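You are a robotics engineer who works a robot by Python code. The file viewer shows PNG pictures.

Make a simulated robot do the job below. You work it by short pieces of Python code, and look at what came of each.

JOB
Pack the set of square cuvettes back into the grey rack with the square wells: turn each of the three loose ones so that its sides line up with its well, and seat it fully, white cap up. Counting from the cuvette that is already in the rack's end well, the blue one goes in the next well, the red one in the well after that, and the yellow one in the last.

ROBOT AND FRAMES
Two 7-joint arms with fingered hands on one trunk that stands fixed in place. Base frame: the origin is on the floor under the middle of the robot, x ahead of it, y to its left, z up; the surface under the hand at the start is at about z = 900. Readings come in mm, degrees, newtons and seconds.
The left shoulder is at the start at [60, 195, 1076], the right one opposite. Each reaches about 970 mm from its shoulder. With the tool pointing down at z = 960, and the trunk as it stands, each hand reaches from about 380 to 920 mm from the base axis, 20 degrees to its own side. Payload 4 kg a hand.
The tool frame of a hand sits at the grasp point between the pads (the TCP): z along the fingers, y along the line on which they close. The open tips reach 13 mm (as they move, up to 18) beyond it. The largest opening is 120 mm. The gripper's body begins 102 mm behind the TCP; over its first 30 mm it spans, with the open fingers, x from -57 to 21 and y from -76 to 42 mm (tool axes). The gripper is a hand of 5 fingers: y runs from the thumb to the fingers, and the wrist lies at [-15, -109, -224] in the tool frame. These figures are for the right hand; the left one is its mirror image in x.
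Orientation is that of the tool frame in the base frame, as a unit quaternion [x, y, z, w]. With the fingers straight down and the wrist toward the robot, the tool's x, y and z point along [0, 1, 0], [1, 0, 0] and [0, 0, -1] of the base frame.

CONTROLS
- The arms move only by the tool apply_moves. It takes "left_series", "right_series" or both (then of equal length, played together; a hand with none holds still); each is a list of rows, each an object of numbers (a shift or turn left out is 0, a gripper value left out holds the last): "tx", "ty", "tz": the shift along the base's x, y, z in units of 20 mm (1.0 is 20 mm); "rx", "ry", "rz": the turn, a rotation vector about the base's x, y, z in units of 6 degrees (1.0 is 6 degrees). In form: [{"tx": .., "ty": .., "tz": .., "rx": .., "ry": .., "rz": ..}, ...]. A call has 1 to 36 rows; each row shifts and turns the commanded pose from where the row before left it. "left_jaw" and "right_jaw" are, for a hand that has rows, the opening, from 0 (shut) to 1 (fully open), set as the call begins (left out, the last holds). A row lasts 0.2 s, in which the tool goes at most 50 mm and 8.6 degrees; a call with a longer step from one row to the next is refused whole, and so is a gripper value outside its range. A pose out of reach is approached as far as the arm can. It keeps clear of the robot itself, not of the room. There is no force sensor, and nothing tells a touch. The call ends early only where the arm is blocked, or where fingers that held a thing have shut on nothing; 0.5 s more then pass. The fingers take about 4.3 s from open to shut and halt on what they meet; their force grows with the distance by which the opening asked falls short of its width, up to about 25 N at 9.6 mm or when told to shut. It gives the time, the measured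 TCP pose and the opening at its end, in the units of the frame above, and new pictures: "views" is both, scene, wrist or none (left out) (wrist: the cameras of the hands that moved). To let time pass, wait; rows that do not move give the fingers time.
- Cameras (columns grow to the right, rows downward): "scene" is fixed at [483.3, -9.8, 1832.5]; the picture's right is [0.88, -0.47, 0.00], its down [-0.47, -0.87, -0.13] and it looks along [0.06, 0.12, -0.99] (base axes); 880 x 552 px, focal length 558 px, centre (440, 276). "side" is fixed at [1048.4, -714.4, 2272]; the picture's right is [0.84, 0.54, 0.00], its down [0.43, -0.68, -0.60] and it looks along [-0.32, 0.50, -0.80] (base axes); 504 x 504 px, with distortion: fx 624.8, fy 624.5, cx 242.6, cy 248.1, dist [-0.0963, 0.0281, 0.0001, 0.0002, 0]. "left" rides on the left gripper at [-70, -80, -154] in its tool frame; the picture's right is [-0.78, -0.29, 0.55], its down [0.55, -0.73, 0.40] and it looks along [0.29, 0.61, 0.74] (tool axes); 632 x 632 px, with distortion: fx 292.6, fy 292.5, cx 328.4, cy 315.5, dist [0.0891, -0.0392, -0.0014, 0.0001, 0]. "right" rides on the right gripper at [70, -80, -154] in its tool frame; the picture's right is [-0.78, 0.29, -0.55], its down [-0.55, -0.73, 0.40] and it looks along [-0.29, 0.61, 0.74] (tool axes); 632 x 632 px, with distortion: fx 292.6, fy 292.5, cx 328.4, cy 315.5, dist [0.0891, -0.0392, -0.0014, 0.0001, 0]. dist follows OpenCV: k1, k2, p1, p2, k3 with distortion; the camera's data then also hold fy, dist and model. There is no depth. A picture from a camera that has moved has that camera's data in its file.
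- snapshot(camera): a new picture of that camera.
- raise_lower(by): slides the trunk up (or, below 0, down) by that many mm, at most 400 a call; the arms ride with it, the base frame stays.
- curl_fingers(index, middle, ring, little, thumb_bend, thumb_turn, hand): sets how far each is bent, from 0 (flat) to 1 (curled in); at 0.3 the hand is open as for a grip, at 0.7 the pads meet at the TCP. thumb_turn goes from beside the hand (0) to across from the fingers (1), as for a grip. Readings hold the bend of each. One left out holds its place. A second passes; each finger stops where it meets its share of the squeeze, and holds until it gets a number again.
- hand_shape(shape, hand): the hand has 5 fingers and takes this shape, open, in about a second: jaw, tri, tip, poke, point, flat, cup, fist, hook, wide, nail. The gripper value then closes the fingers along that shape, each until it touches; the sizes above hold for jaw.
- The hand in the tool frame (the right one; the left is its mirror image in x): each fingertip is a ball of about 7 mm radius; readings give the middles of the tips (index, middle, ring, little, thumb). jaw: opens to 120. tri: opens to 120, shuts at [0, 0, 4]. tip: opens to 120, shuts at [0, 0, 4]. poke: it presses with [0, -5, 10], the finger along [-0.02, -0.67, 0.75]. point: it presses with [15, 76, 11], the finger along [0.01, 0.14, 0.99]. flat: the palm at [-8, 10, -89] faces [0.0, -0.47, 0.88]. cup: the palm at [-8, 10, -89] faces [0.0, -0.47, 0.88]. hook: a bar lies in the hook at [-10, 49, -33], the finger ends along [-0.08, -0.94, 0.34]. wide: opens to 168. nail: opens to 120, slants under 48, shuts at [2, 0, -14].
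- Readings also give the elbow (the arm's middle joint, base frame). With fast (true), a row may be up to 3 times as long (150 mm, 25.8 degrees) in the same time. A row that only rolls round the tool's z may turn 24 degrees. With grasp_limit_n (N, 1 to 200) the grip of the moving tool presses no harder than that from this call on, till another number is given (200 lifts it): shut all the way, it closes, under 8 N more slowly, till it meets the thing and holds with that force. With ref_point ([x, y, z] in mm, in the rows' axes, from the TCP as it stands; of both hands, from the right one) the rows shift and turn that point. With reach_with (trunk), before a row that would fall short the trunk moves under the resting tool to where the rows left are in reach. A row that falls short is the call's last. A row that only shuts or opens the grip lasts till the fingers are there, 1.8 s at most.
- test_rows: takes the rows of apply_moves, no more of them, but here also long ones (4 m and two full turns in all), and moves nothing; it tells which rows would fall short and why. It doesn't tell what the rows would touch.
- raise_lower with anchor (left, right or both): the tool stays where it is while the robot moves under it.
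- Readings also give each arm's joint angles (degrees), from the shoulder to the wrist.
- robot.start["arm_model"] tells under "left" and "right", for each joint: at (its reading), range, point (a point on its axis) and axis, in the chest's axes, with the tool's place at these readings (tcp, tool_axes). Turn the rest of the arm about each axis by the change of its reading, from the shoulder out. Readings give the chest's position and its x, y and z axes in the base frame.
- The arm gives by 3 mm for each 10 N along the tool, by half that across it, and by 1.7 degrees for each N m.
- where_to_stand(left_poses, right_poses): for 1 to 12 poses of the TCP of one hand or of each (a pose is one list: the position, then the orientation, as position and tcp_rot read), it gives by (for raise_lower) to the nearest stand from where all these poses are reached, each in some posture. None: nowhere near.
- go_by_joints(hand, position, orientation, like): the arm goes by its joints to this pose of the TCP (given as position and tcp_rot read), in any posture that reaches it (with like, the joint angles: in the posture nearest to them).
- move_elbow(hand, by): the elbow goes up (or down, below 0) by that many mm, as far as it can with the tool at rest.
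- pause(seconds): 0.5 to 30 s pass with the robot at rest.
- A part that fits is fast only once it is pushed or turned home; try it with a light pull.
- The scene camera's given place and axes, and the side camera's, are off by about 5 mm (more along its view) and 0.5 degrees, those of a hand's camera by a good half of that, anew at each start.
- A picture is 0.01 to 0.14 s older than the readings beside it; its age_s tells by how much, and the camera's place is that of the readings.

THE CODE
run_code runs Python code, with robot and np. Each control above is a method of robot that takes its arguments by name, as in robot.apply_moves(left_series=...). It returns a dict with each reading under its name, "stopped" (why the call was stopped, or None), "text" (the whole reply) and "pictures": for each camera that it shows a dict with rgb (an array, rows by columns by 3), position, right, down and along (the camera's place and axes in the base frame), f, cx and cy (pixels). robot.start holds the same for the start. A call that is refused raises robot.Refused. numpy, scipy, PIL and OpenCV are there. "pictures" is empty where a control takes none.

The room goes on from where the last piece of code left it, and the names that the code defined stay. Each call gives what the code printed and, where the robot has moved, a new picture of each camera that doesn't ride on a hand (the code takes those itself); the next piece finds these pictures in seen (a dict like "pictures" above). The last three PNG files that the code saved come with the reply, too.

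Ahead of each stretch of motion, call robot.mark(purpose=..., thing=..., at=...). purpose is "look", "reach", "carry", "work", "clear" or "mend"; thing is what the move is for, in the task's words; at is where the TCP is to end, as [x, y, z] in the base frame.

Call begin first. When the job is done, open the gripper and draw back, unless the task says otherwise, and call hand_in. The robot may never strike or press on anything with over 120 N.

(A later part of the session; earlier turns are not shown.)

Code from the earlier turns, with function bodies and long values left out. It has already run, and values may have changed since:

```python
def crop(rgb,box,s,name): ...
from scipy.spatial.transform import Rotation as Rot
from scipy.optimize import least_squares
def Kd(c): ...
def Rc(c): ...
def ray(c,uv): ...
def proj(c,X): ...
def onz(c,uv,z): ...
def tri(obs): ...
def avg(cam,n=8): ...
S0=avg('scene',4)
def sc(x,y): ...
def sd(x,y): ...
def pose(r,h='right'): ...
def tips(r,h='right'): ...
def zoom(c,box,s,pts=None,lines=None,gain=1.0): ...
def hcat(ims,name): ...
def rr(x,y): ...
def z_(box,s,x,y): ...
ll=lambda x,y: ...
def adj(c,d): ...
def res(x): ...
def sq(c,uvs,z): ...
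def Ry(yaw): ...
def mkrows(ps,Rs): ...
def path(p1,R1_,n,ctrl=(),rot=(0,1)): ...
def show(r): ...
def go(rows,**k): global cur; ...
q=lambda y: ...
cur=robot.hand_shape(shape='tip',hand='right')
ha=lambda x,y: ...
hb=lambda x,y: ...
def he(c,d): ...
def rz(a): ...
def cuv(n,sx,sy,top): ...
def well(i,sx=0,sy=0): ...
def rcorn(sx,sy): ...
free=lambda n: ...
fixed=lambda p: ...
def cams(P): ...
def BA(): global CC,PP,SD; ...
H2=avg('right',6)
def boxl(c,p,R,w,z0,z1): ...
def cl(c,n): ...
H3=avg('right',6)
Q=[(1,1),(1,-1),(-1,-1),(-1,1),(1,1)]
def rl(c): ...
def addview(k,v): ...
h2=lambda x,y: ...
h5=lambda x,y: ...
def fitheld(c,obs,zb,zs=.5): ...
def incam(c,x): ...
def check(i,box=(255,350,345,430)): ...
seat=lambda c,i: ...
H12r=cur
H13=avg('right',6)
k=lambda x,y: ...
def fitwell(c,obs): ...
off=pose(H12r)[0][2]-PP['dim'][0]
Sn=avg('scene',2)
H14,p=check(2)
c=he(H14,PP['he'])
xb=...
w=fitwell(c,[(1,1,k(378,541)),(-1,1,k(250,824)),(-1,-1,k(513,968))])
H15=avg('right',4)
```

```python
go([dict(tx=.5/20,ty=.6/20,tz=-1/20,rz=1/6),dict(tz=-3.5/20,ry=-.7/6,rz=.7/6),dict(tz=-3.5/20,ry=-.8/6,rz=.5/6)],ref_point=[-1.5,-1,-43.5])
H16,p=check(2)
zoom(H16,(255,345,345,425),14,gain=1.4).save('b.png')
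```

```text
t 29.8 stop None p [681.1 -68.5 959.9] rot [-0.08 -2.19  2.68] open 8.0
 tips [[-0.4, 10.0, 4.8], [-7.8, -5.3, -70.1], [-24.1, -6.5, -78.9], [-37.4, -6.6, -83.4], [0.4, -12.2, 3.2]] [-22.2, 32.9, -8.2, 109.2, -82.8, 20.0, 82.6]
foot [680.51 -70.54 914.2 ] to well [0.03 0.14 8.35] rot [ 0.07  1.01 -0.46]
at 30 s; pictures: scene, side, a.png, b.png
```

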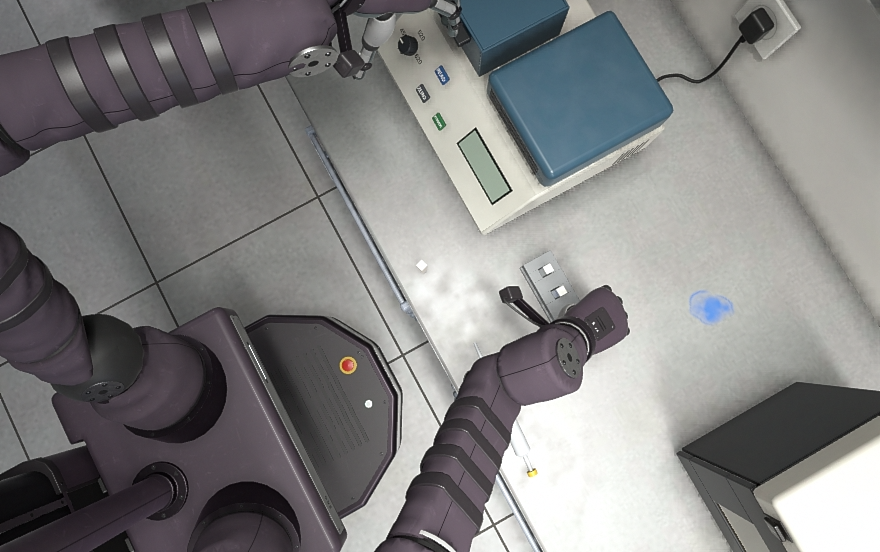

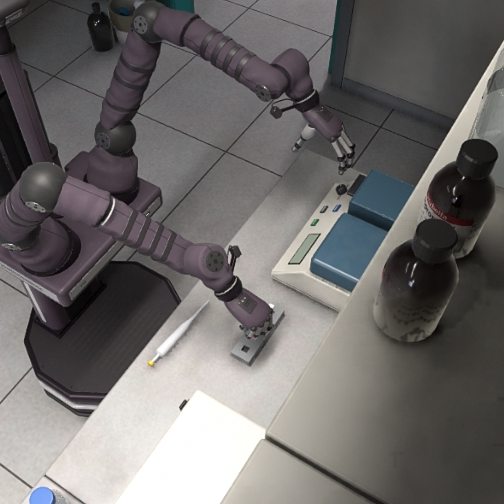

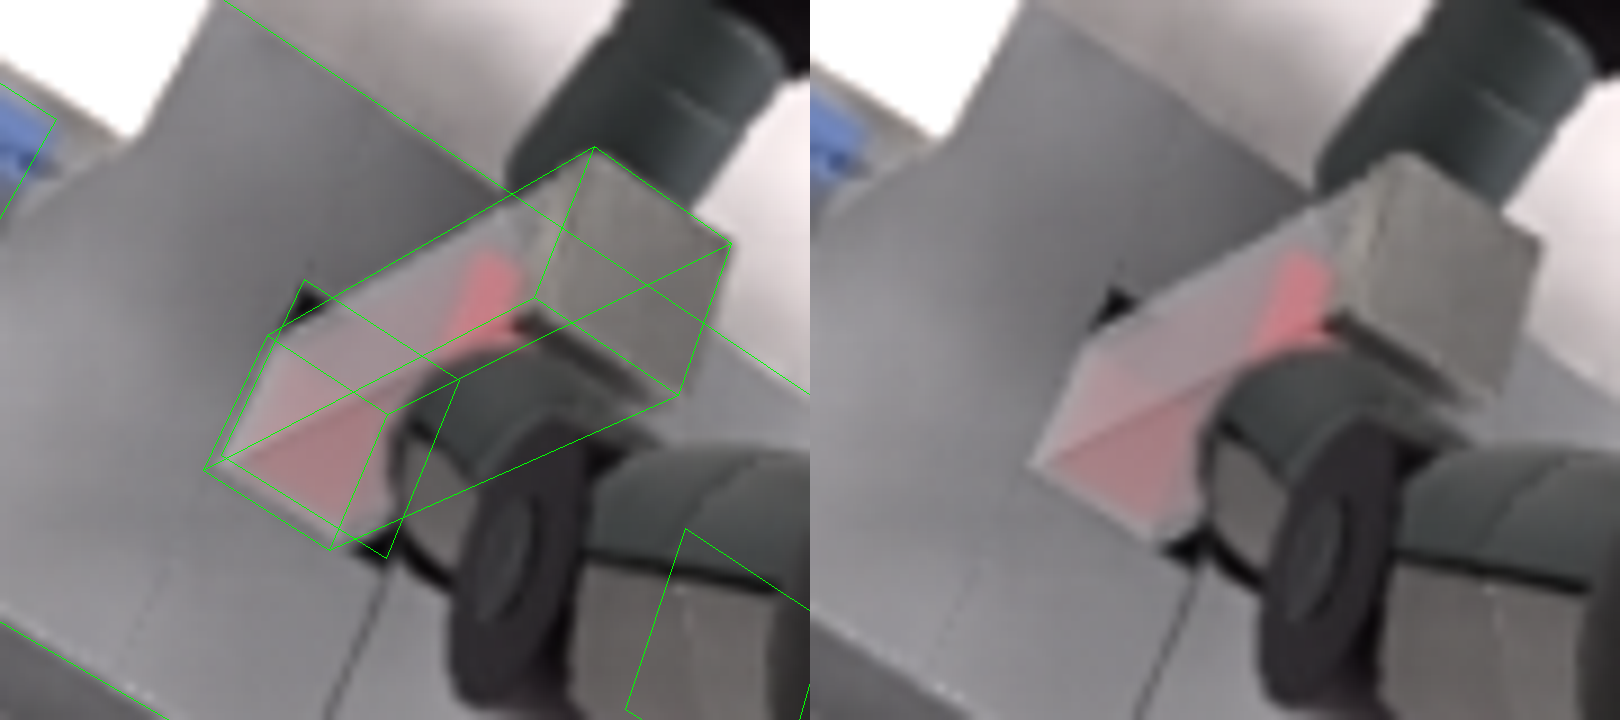

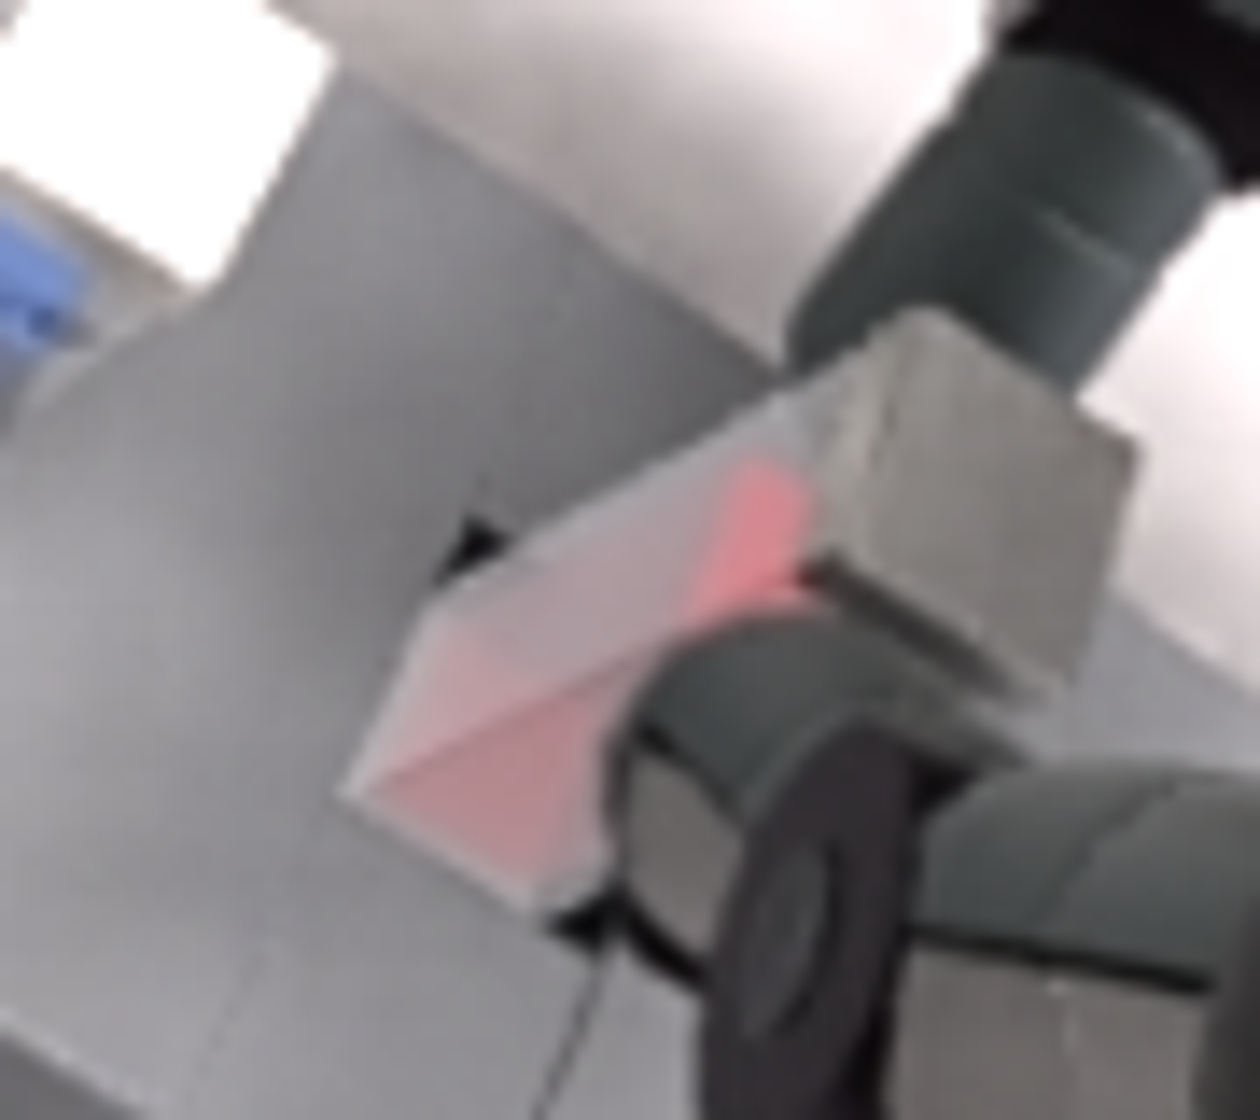

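```python
robot.mark(purpose='carry',thing='red cuvette',at=[681,-69,946.5])
go(mkrows(*path(pose(cur)[0]+[0,-.5,-13.3],None,5)))
H17,p=check(2)
```

```text
t 31.0 stop None p [682.6 -70.4 949.1] rot [-0.08 -2.19  2.84] open 8.0
 tips [[-0.4, 10.0, 4.8], [-7.8, -5.3, -70.1], [-24.1, -6.5, -78.9], [-37.4, -6.6, -83.4], [0.4, -12.2, 3.2]] [-21.0, 33.7, -8.2, 109.8, -88.1, 19.1, 87.3]
foot [681.94 -71.87 905.31] to well [-1.4   1.46 17.24] rot [ 0.17  0.73 -0.38]
at 31 s; pictures: scene, side, a.png
```

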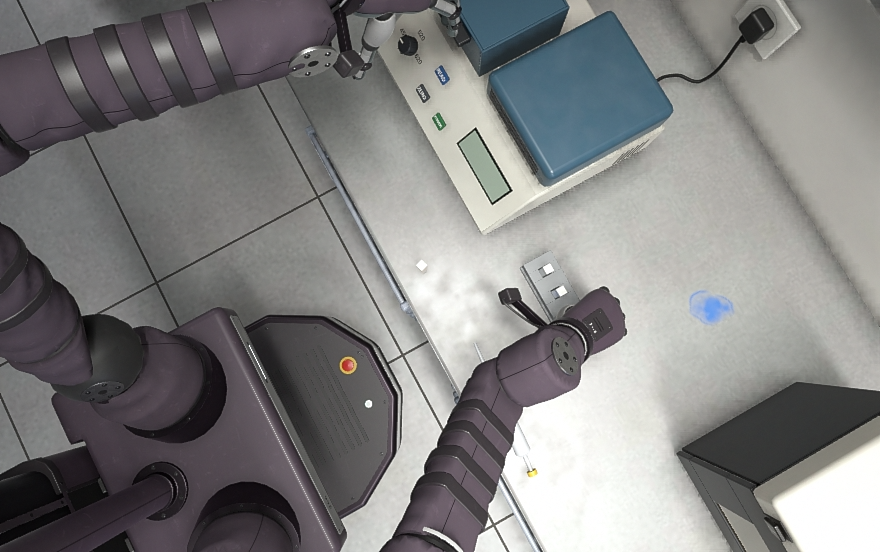

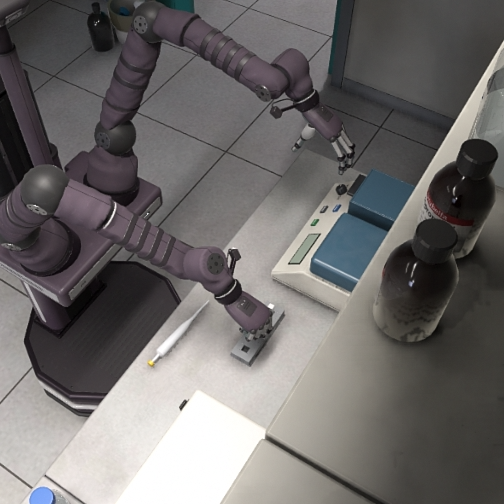

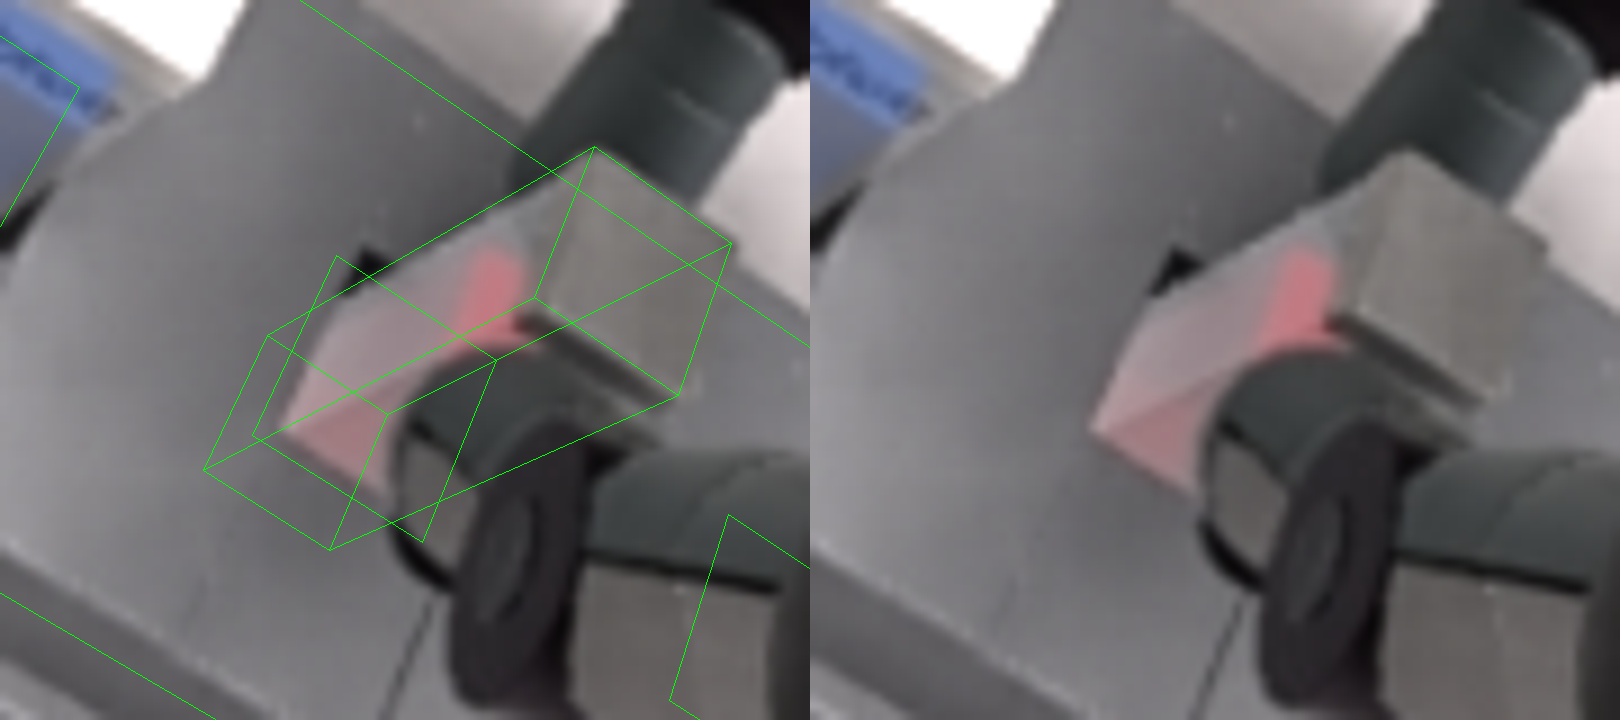

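```python
robot.mark(purpose='clear',thing='red cuvette',at=[682,-70,948])
go([{}],right_jaw=0.25)
H18=avg('right',6); c=he(H18,PP['he'])
zoom(c,(140,260,380,460),6,None,rl(c)+seat(c,0)+seat(c,1)+seat(c,2),gain=1.2).save('b.png')
```

```text
t 32.4 stop None p [682.  -71.9 945.4] rot [-0.08 -2.19  2.68] open 30.1
 tips [[0.5, 21.7, 4.7], [-7.3, -7.4, -55.9], [-23.8, -11.4, -66.2], [-37.1, -10.9, -74.5], [0.1, -22.9, 3.0]] [-20.9, 33.9, -8.3, 109.9, -88.6, 19.0, 87.8]
at 32 s; pictures: scene, side, b.png
```

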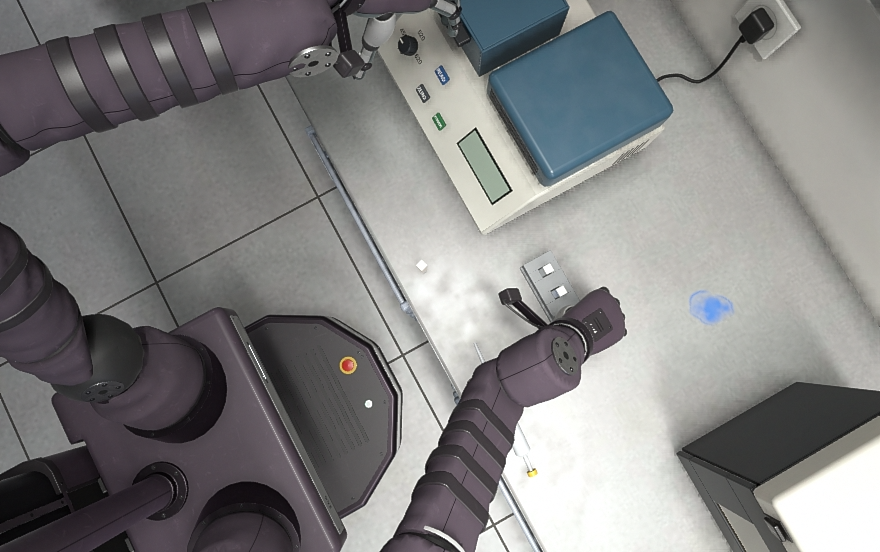

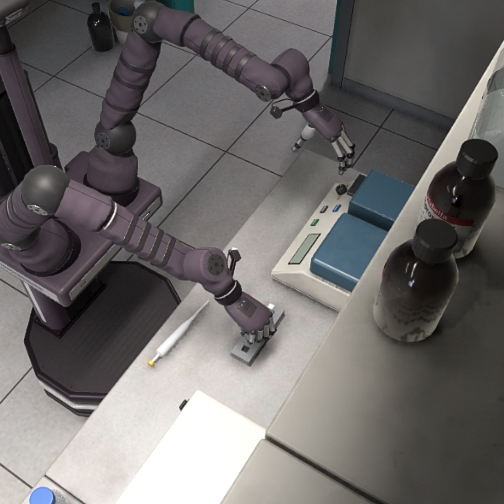

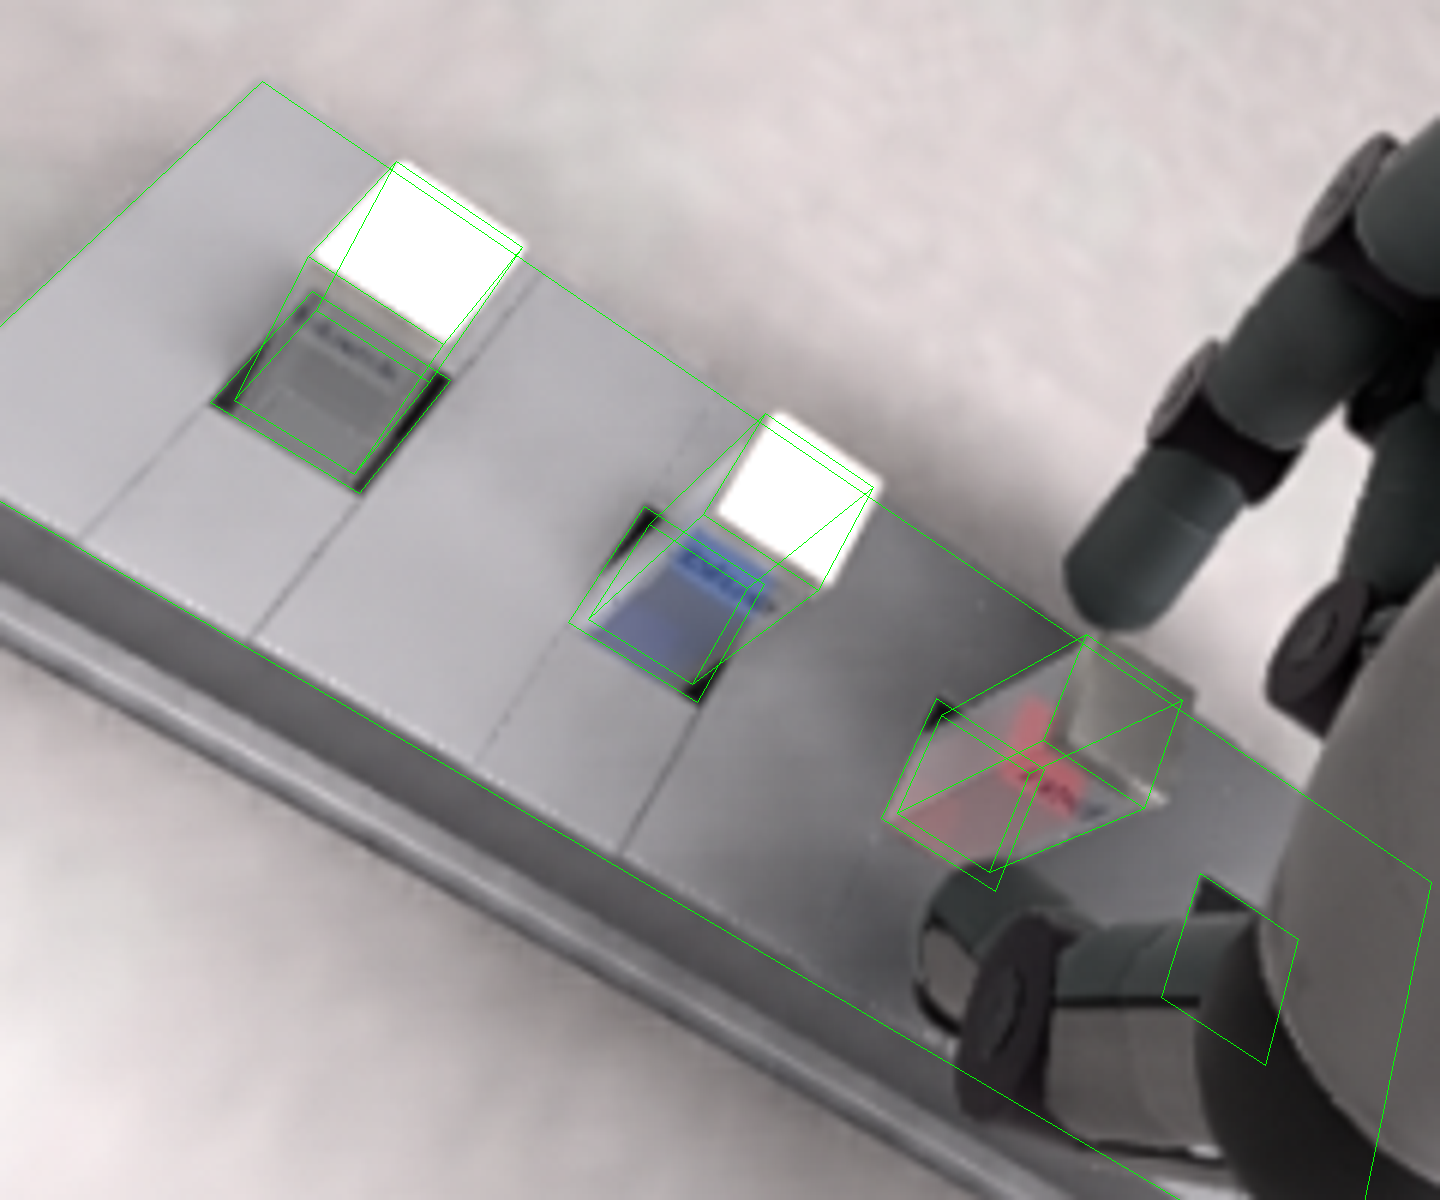

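```python
cur=dict(cur); cur['right_position']=[681.4,-70.6,945.6]
robot.mark(purpose='reach',thing='yellow cuvette',at=[508.5,111.4,978])
ps,Rs=path([508.5,111.4,978],Ry(16.5),16,ctrl=[[681,-70.6,1005],[675,-70.6,1025],[520,80,1020]],rot=(.15,.95))
rows=mkrows(ps,Rs); t=robot.test_rows(right_series=rows)['text']; print(t)
if t.startswith('every'):
    go(rows)
    H19=avg('right',6); c=he(H19,PP['he'])
    hcat([zoom(c,(245,340,345,440),9,proj(c,tips(cur)[[0,4]]),cl(c,'yel'),gain=1.3),zoom(c,(245,340,345,440),9,gain=1.3)],'a.png')
    Sn=adj(avg('scene',2),PP['S']); Dn=adj(avg('side',2),PP['D'])
    cap=lambda c,i:[proj(c,[np.r_[well(i)(PP)[:2],PP['p_ref'][2]]+[sx*6.45,sy*6.45,0] for sx,sy in Q])]
    hcat([zoom(Sn,(515,245,610,365),9,None,rl(Sn)+cap(Sn,0)+cap(Sn,1)+cap(Sn,2)),zoom(Dn,(225,295,295,370),14,None,rl(Dn)+cap(Dn,0)+cap(Dn,1)+cap(Dn,2))],'b.png')
```

```text
every row is in reach
right fingertips at the last pose, as now bent (base frame): [[529.0, 118.0, 973.0], [503.0, 102.0, 1034.0], [505.0, 86.0, 1044.0], [508.0, 73.0, 1052.0], [486.0, 105.0, 975.0]]
t 36.1 stop None p [508.6 111.8 979.8] rot [ 0.08 -0.24 16.51] open 30.1
 tips [[0.5, 21.7, 4.7], [-7.3, -7.4, -55.9], [-23.5, -9.9, -65.2], [-37.1, -10.9, -74.5], [0.1, -22.9, 3.0]] [-37.9, 27.4, 3.0, 125.0, -85.0, 28.9, 95.1]
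at 36 s; pictures: scene, side, a.png, b.png
```

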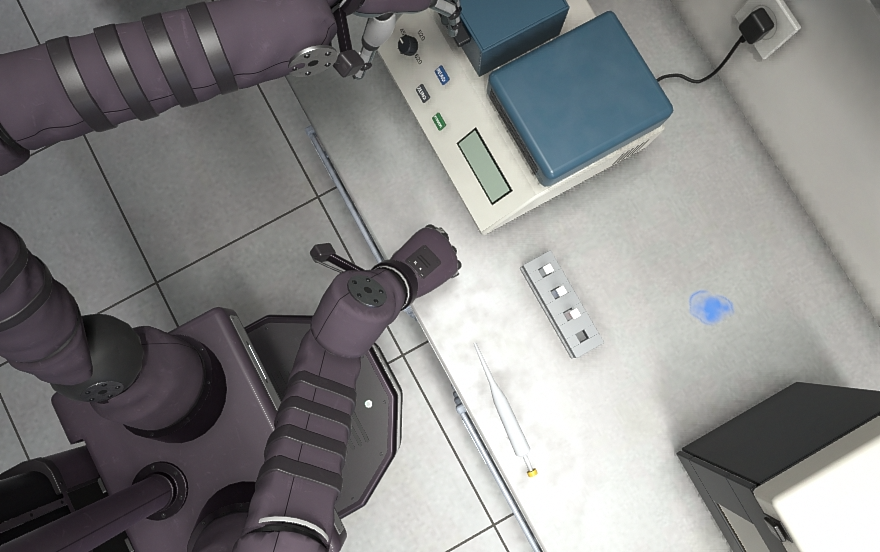

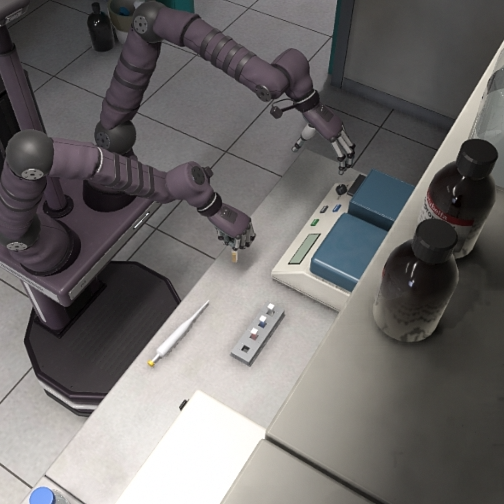

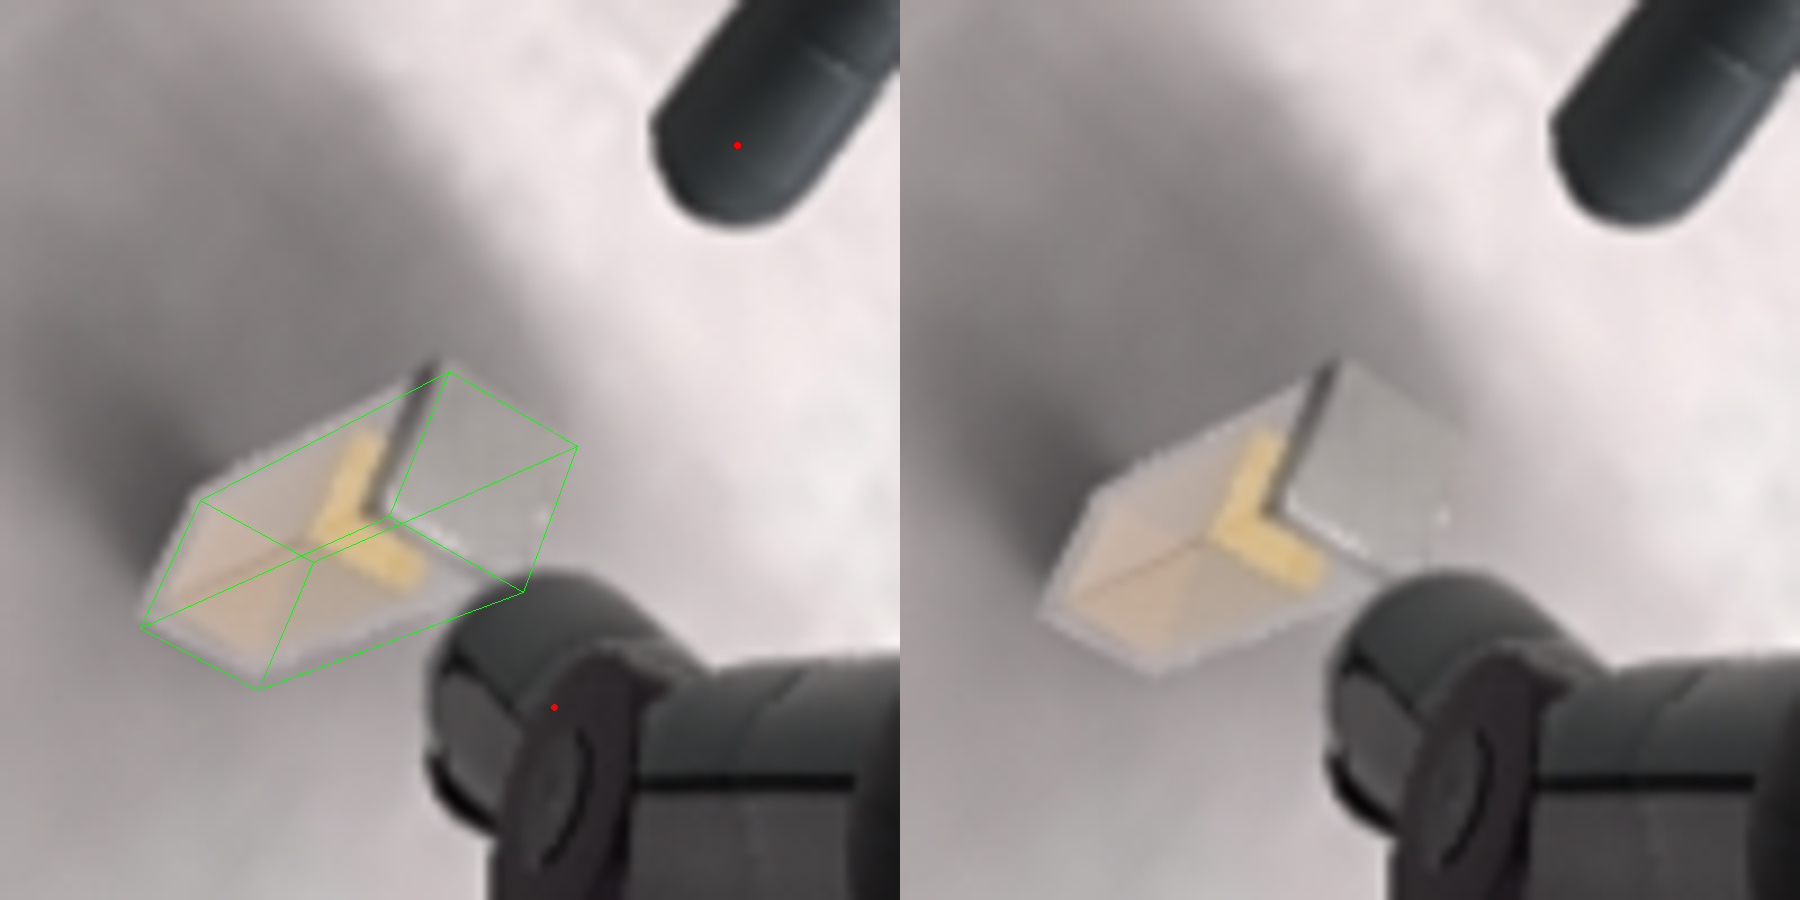

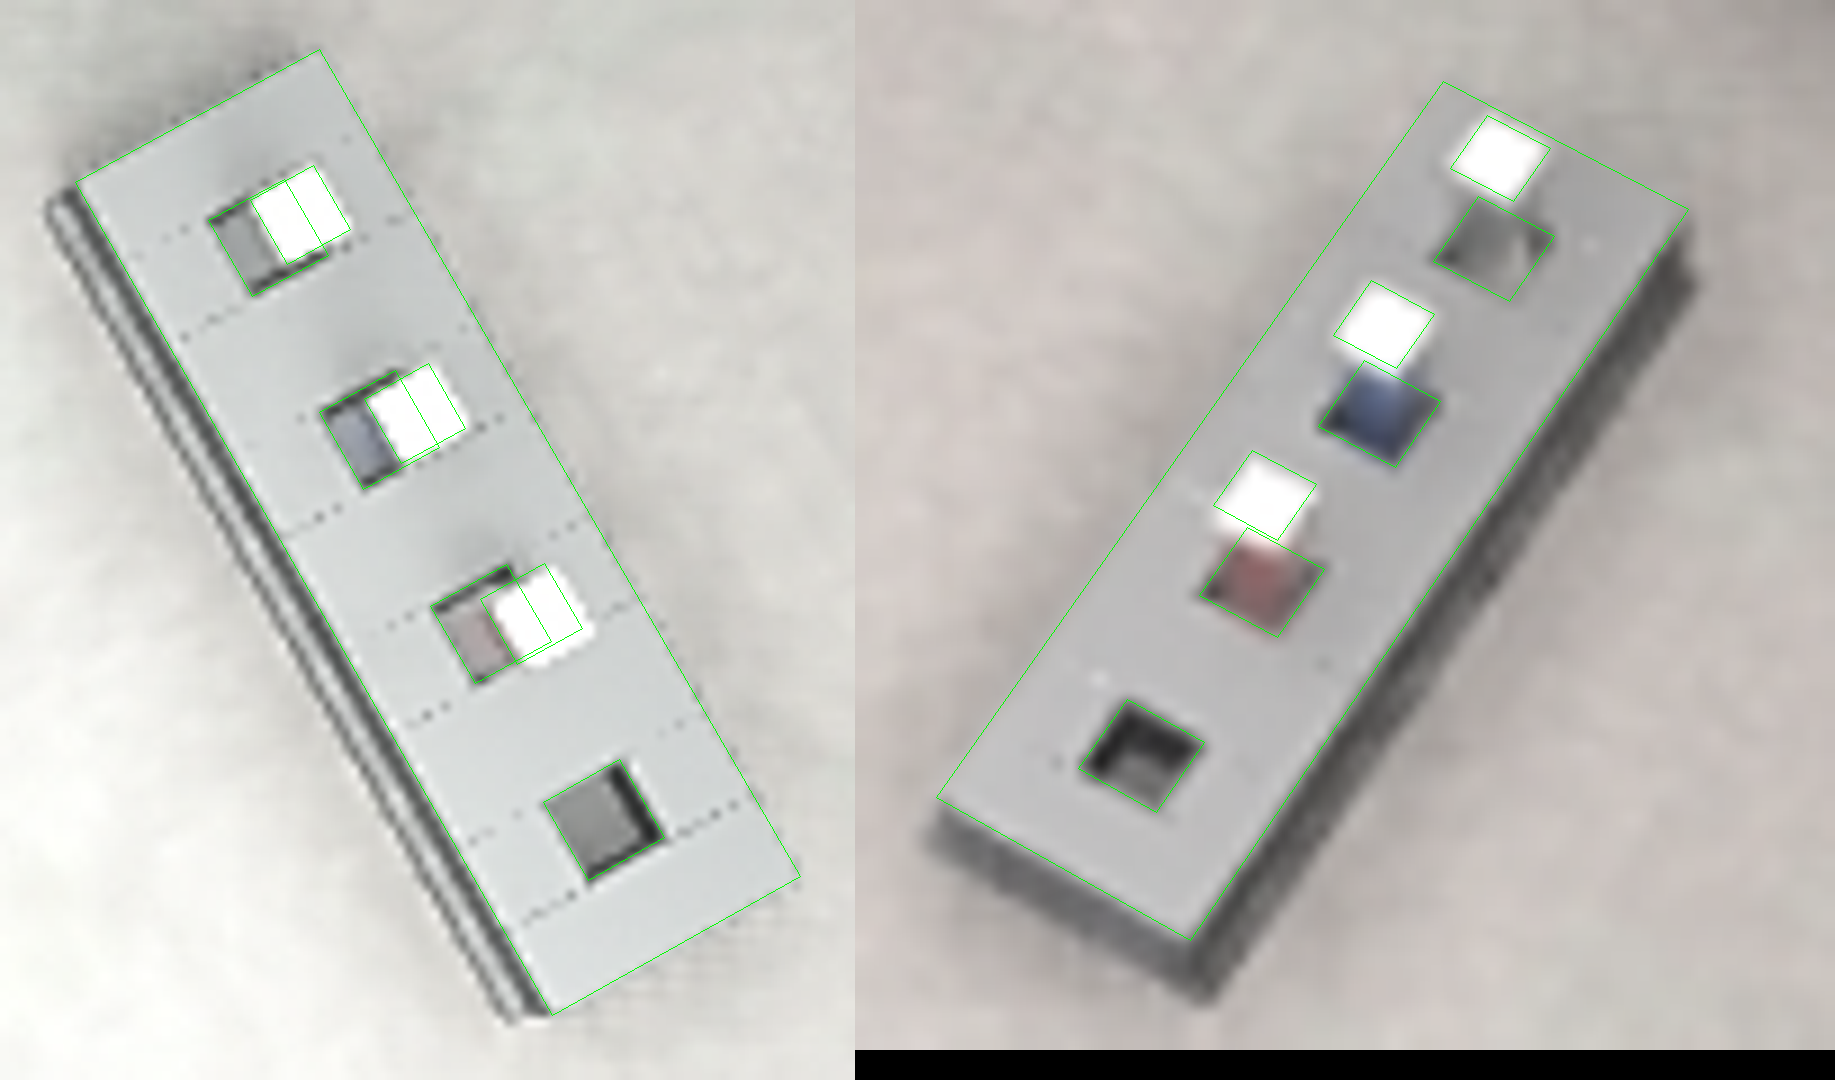

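```python
robot.mark(purpose='reach',thing='yellow cuvette',at=[508.4,111.2,943])
go(mkrows(*path(pose(cur)[0]+[0,-.3,-35.5],None,5)))
H20=avg('right',6); c=he(H20,PP['he'])
hcat([zoom(c,(260,335,360,435),9,gain=1.3),zoom(H2,(260,335,360,435),9,gain=1.3)],'a.png')
```

```text
t 37.5 stop None p [507.  111.3 942.8] rot [ 0.08 -0.24 16.51] open 30.1
 tips [[0.5, 21.7, 4.7], [-7.3, -7.4, -55.9], [-23.5, -9.9, -65.2], [-37.1, -10.9, -74.5], [0.1, -22.9, 3.0]] [-36.9, 30.5, 0.6, 127.0, -97.3, 26.7, 106.3]
at 38 s; pictures: scene, side, a.png
```

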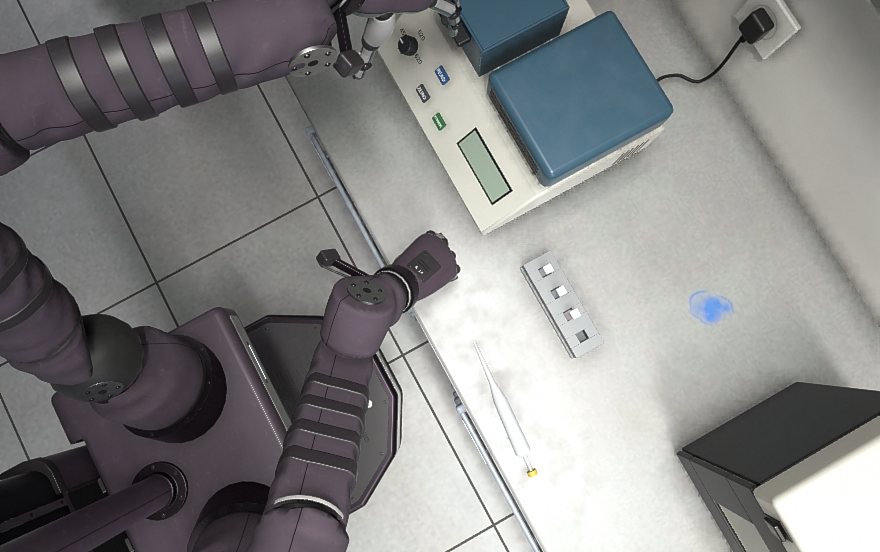

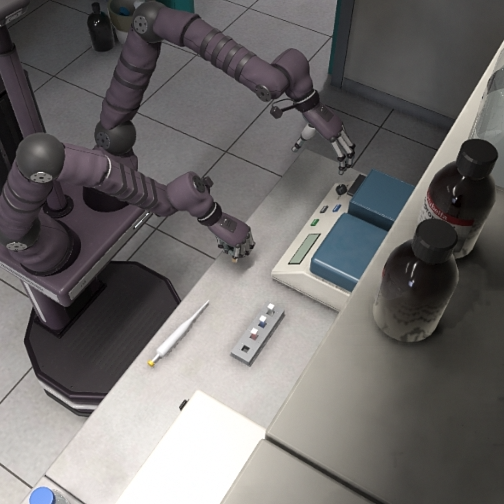

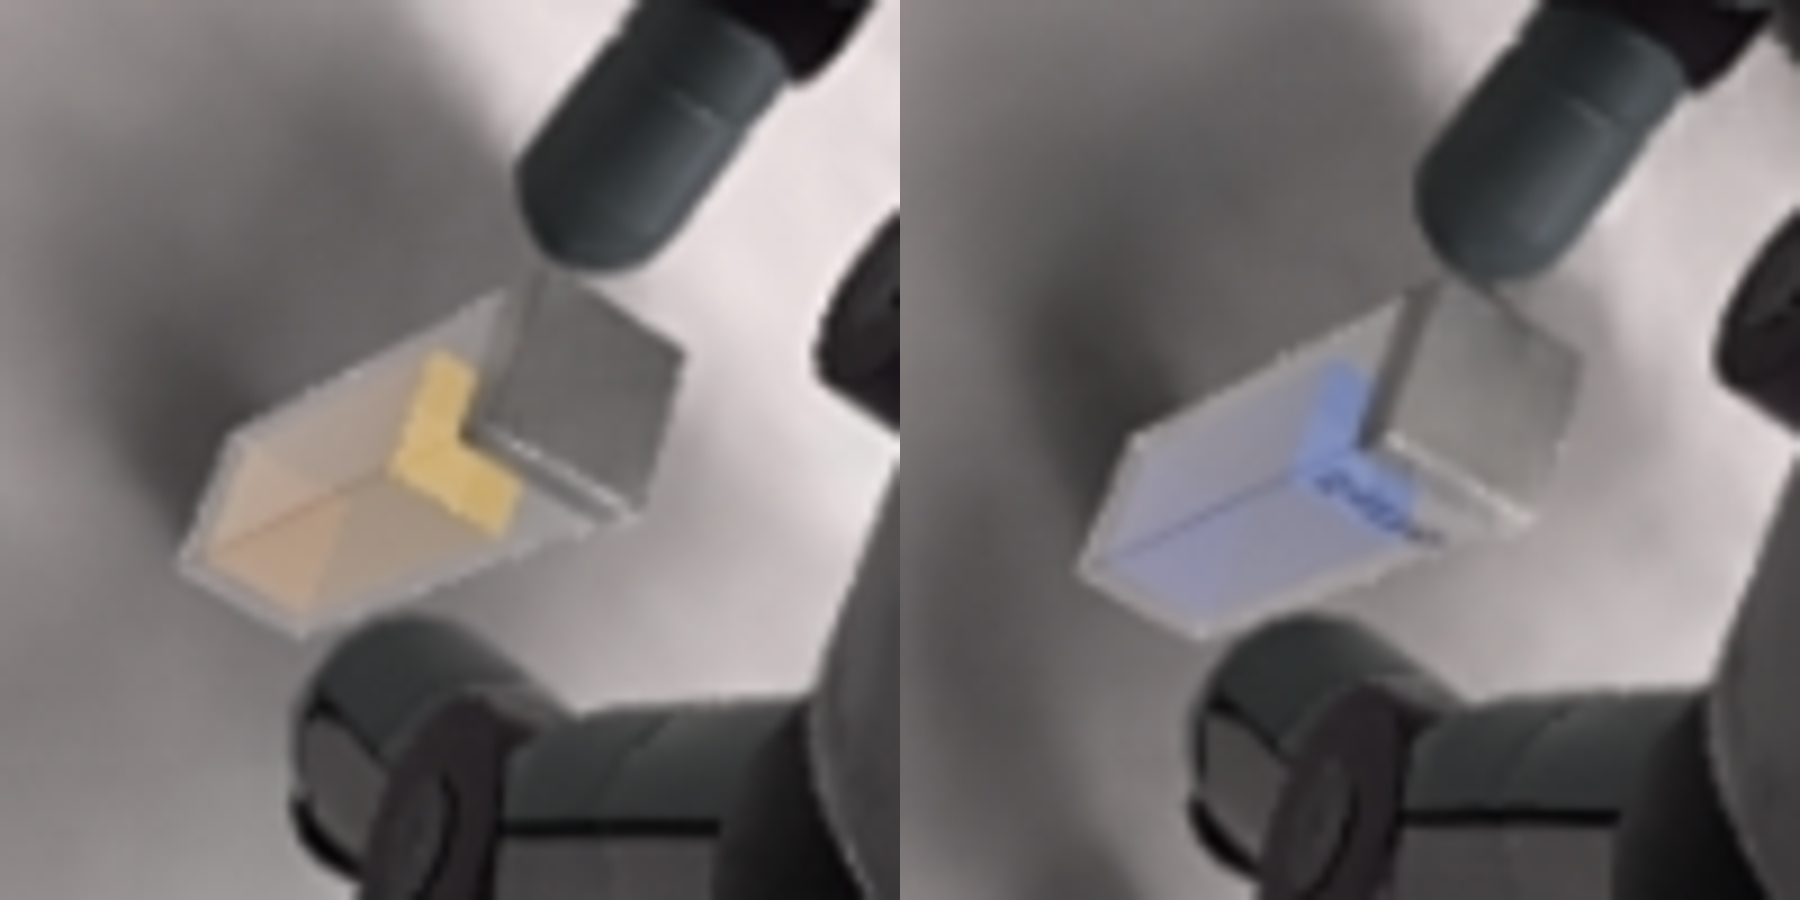

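```python
go([{}],right_jaw=0.0,grasp_limit_n=7)
H21=avg('right',6); H21r=cur
hcat([zoom(H21,(260,335,360,435),9,gain=1.3),zoom(H3,(260,335,360,435),9,gain=1.3)],'a.png')
```

```text
t 39.2 stop None p [508.8 110.8 943.7] rot [ 0.08 -0.24 16.51] open 7.1
 tips [[1.5, 10.1, 5.1], [-8.0, -6.9, -64.3], [-23.8, -9.5, -73.7], [-37.1, -9.0, -79.7], [-0.4, -13.1, 4.4]] [-36.8, 30.6, 0.6, 126.9, -97.2, 26.7, 106.2]
at 39 s; pictures: scene, side, a.png
```

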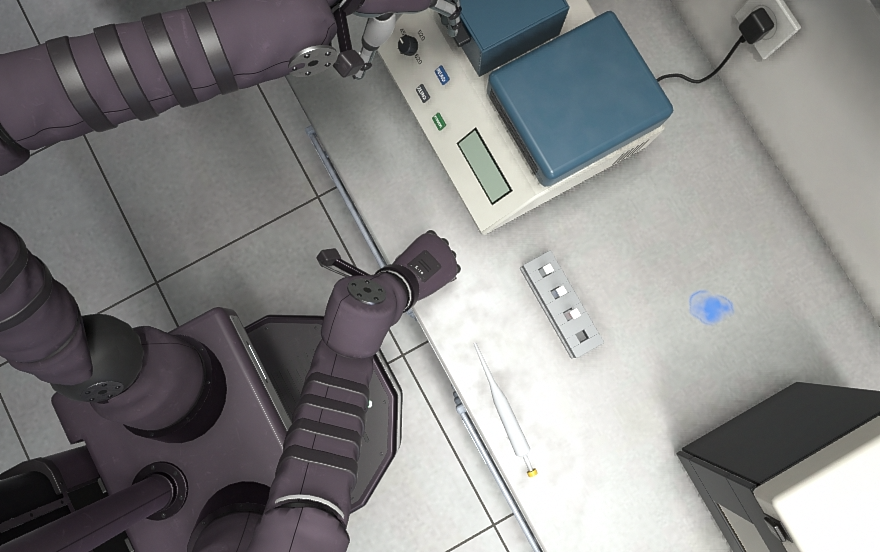

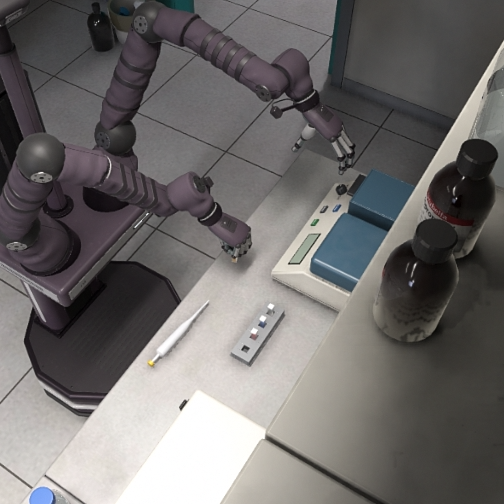

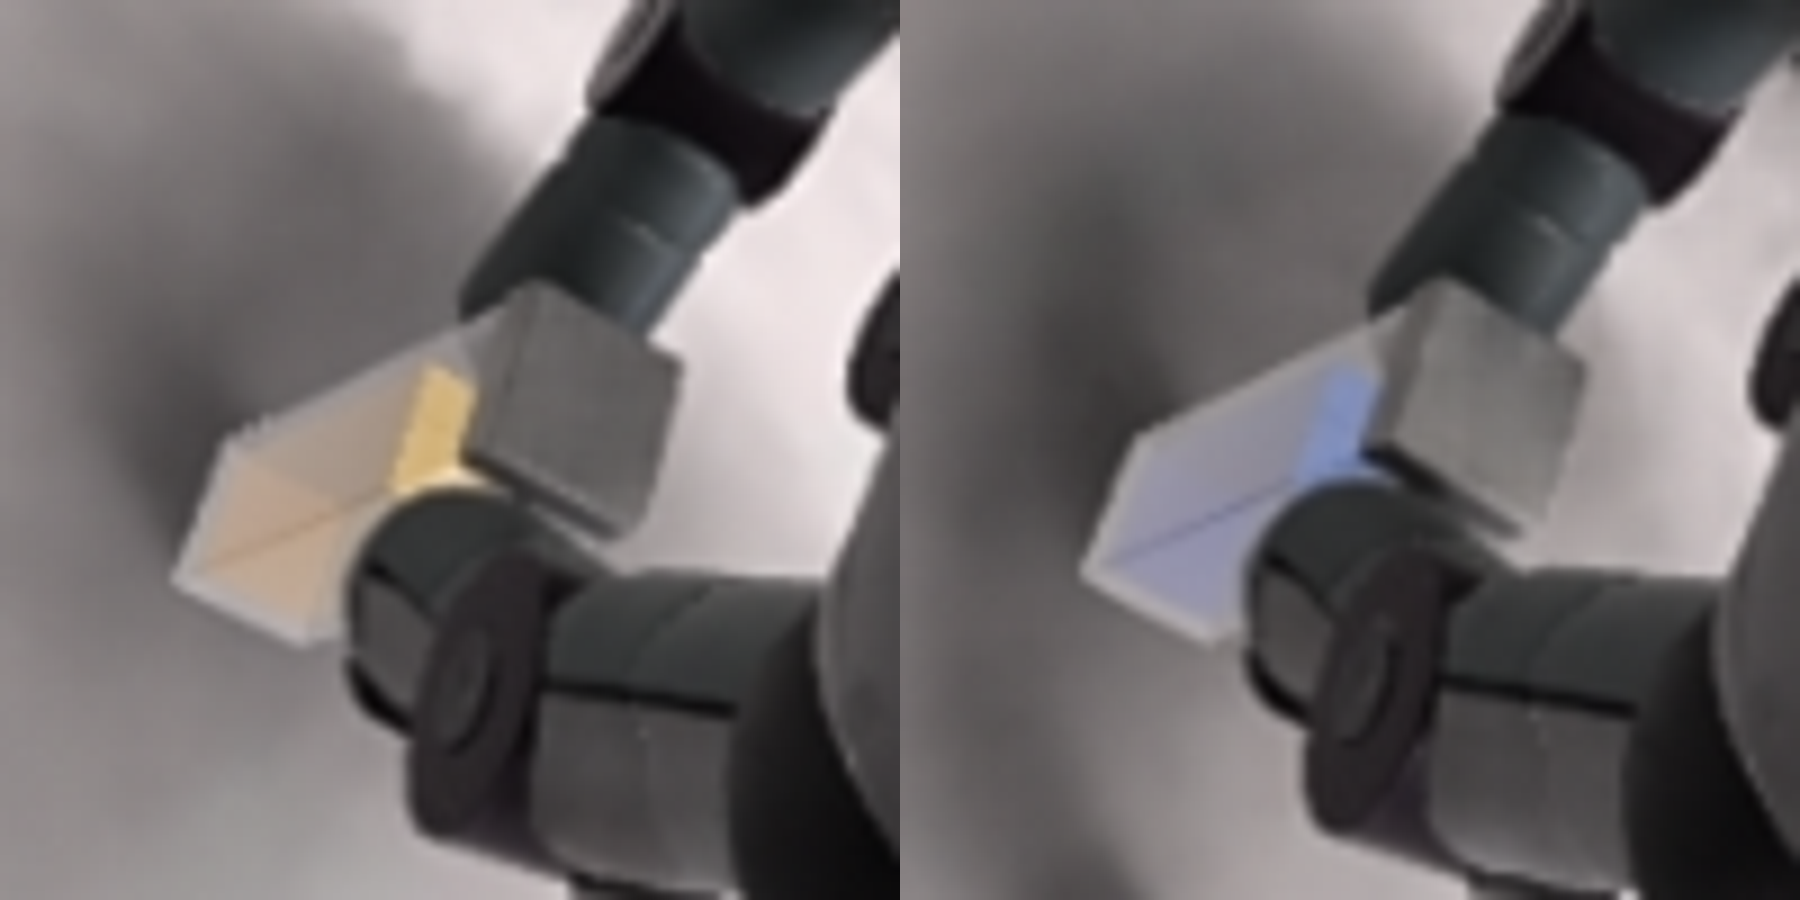

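```python
print(onz(CC['S'],(678,452),900))
cur=dict(cur); cur['right_position']=[508.3,111.1,943.2]
robot.mark(purpose='carry',thing='yellow cuvette',at=[681.2,-110.4,972])
go(mkrows(*path([681.2,-110.4,972],Ry(0),17,ctrl=[[508.3,111.1,1010],[590,-100,1012],[668,-110,1008]],rot=(.1,.9))))
H22=avg('right',6); c=he(H22,PP['he'])
zoom(c,(255,345,345,425),14,gain=1.4).save('a.png')
zoom(c,(90,220,390,480),4,None,rl(c),gain=1.2).save('b.png')
```

```text
[ 726.56 -347.78  900.  ]
t 43.0 stop None p [ 682.2 -111.7  970.9] rot [-0.32  0.    0.  ] open 8.0
 tips [[0.2, 10.6, 5.5], [-8.6, -5.4, -70.0], [-23.6, -5.8, -77.9], [-38.4, -7.1, -84.4], [0.6, -12.2, 3.9]] [-18.5, 30.6, -5.8, 107.5, -71.3, 23.1, 70.5]
at 43 s; pictures: scene, side, a.png, b.png
```

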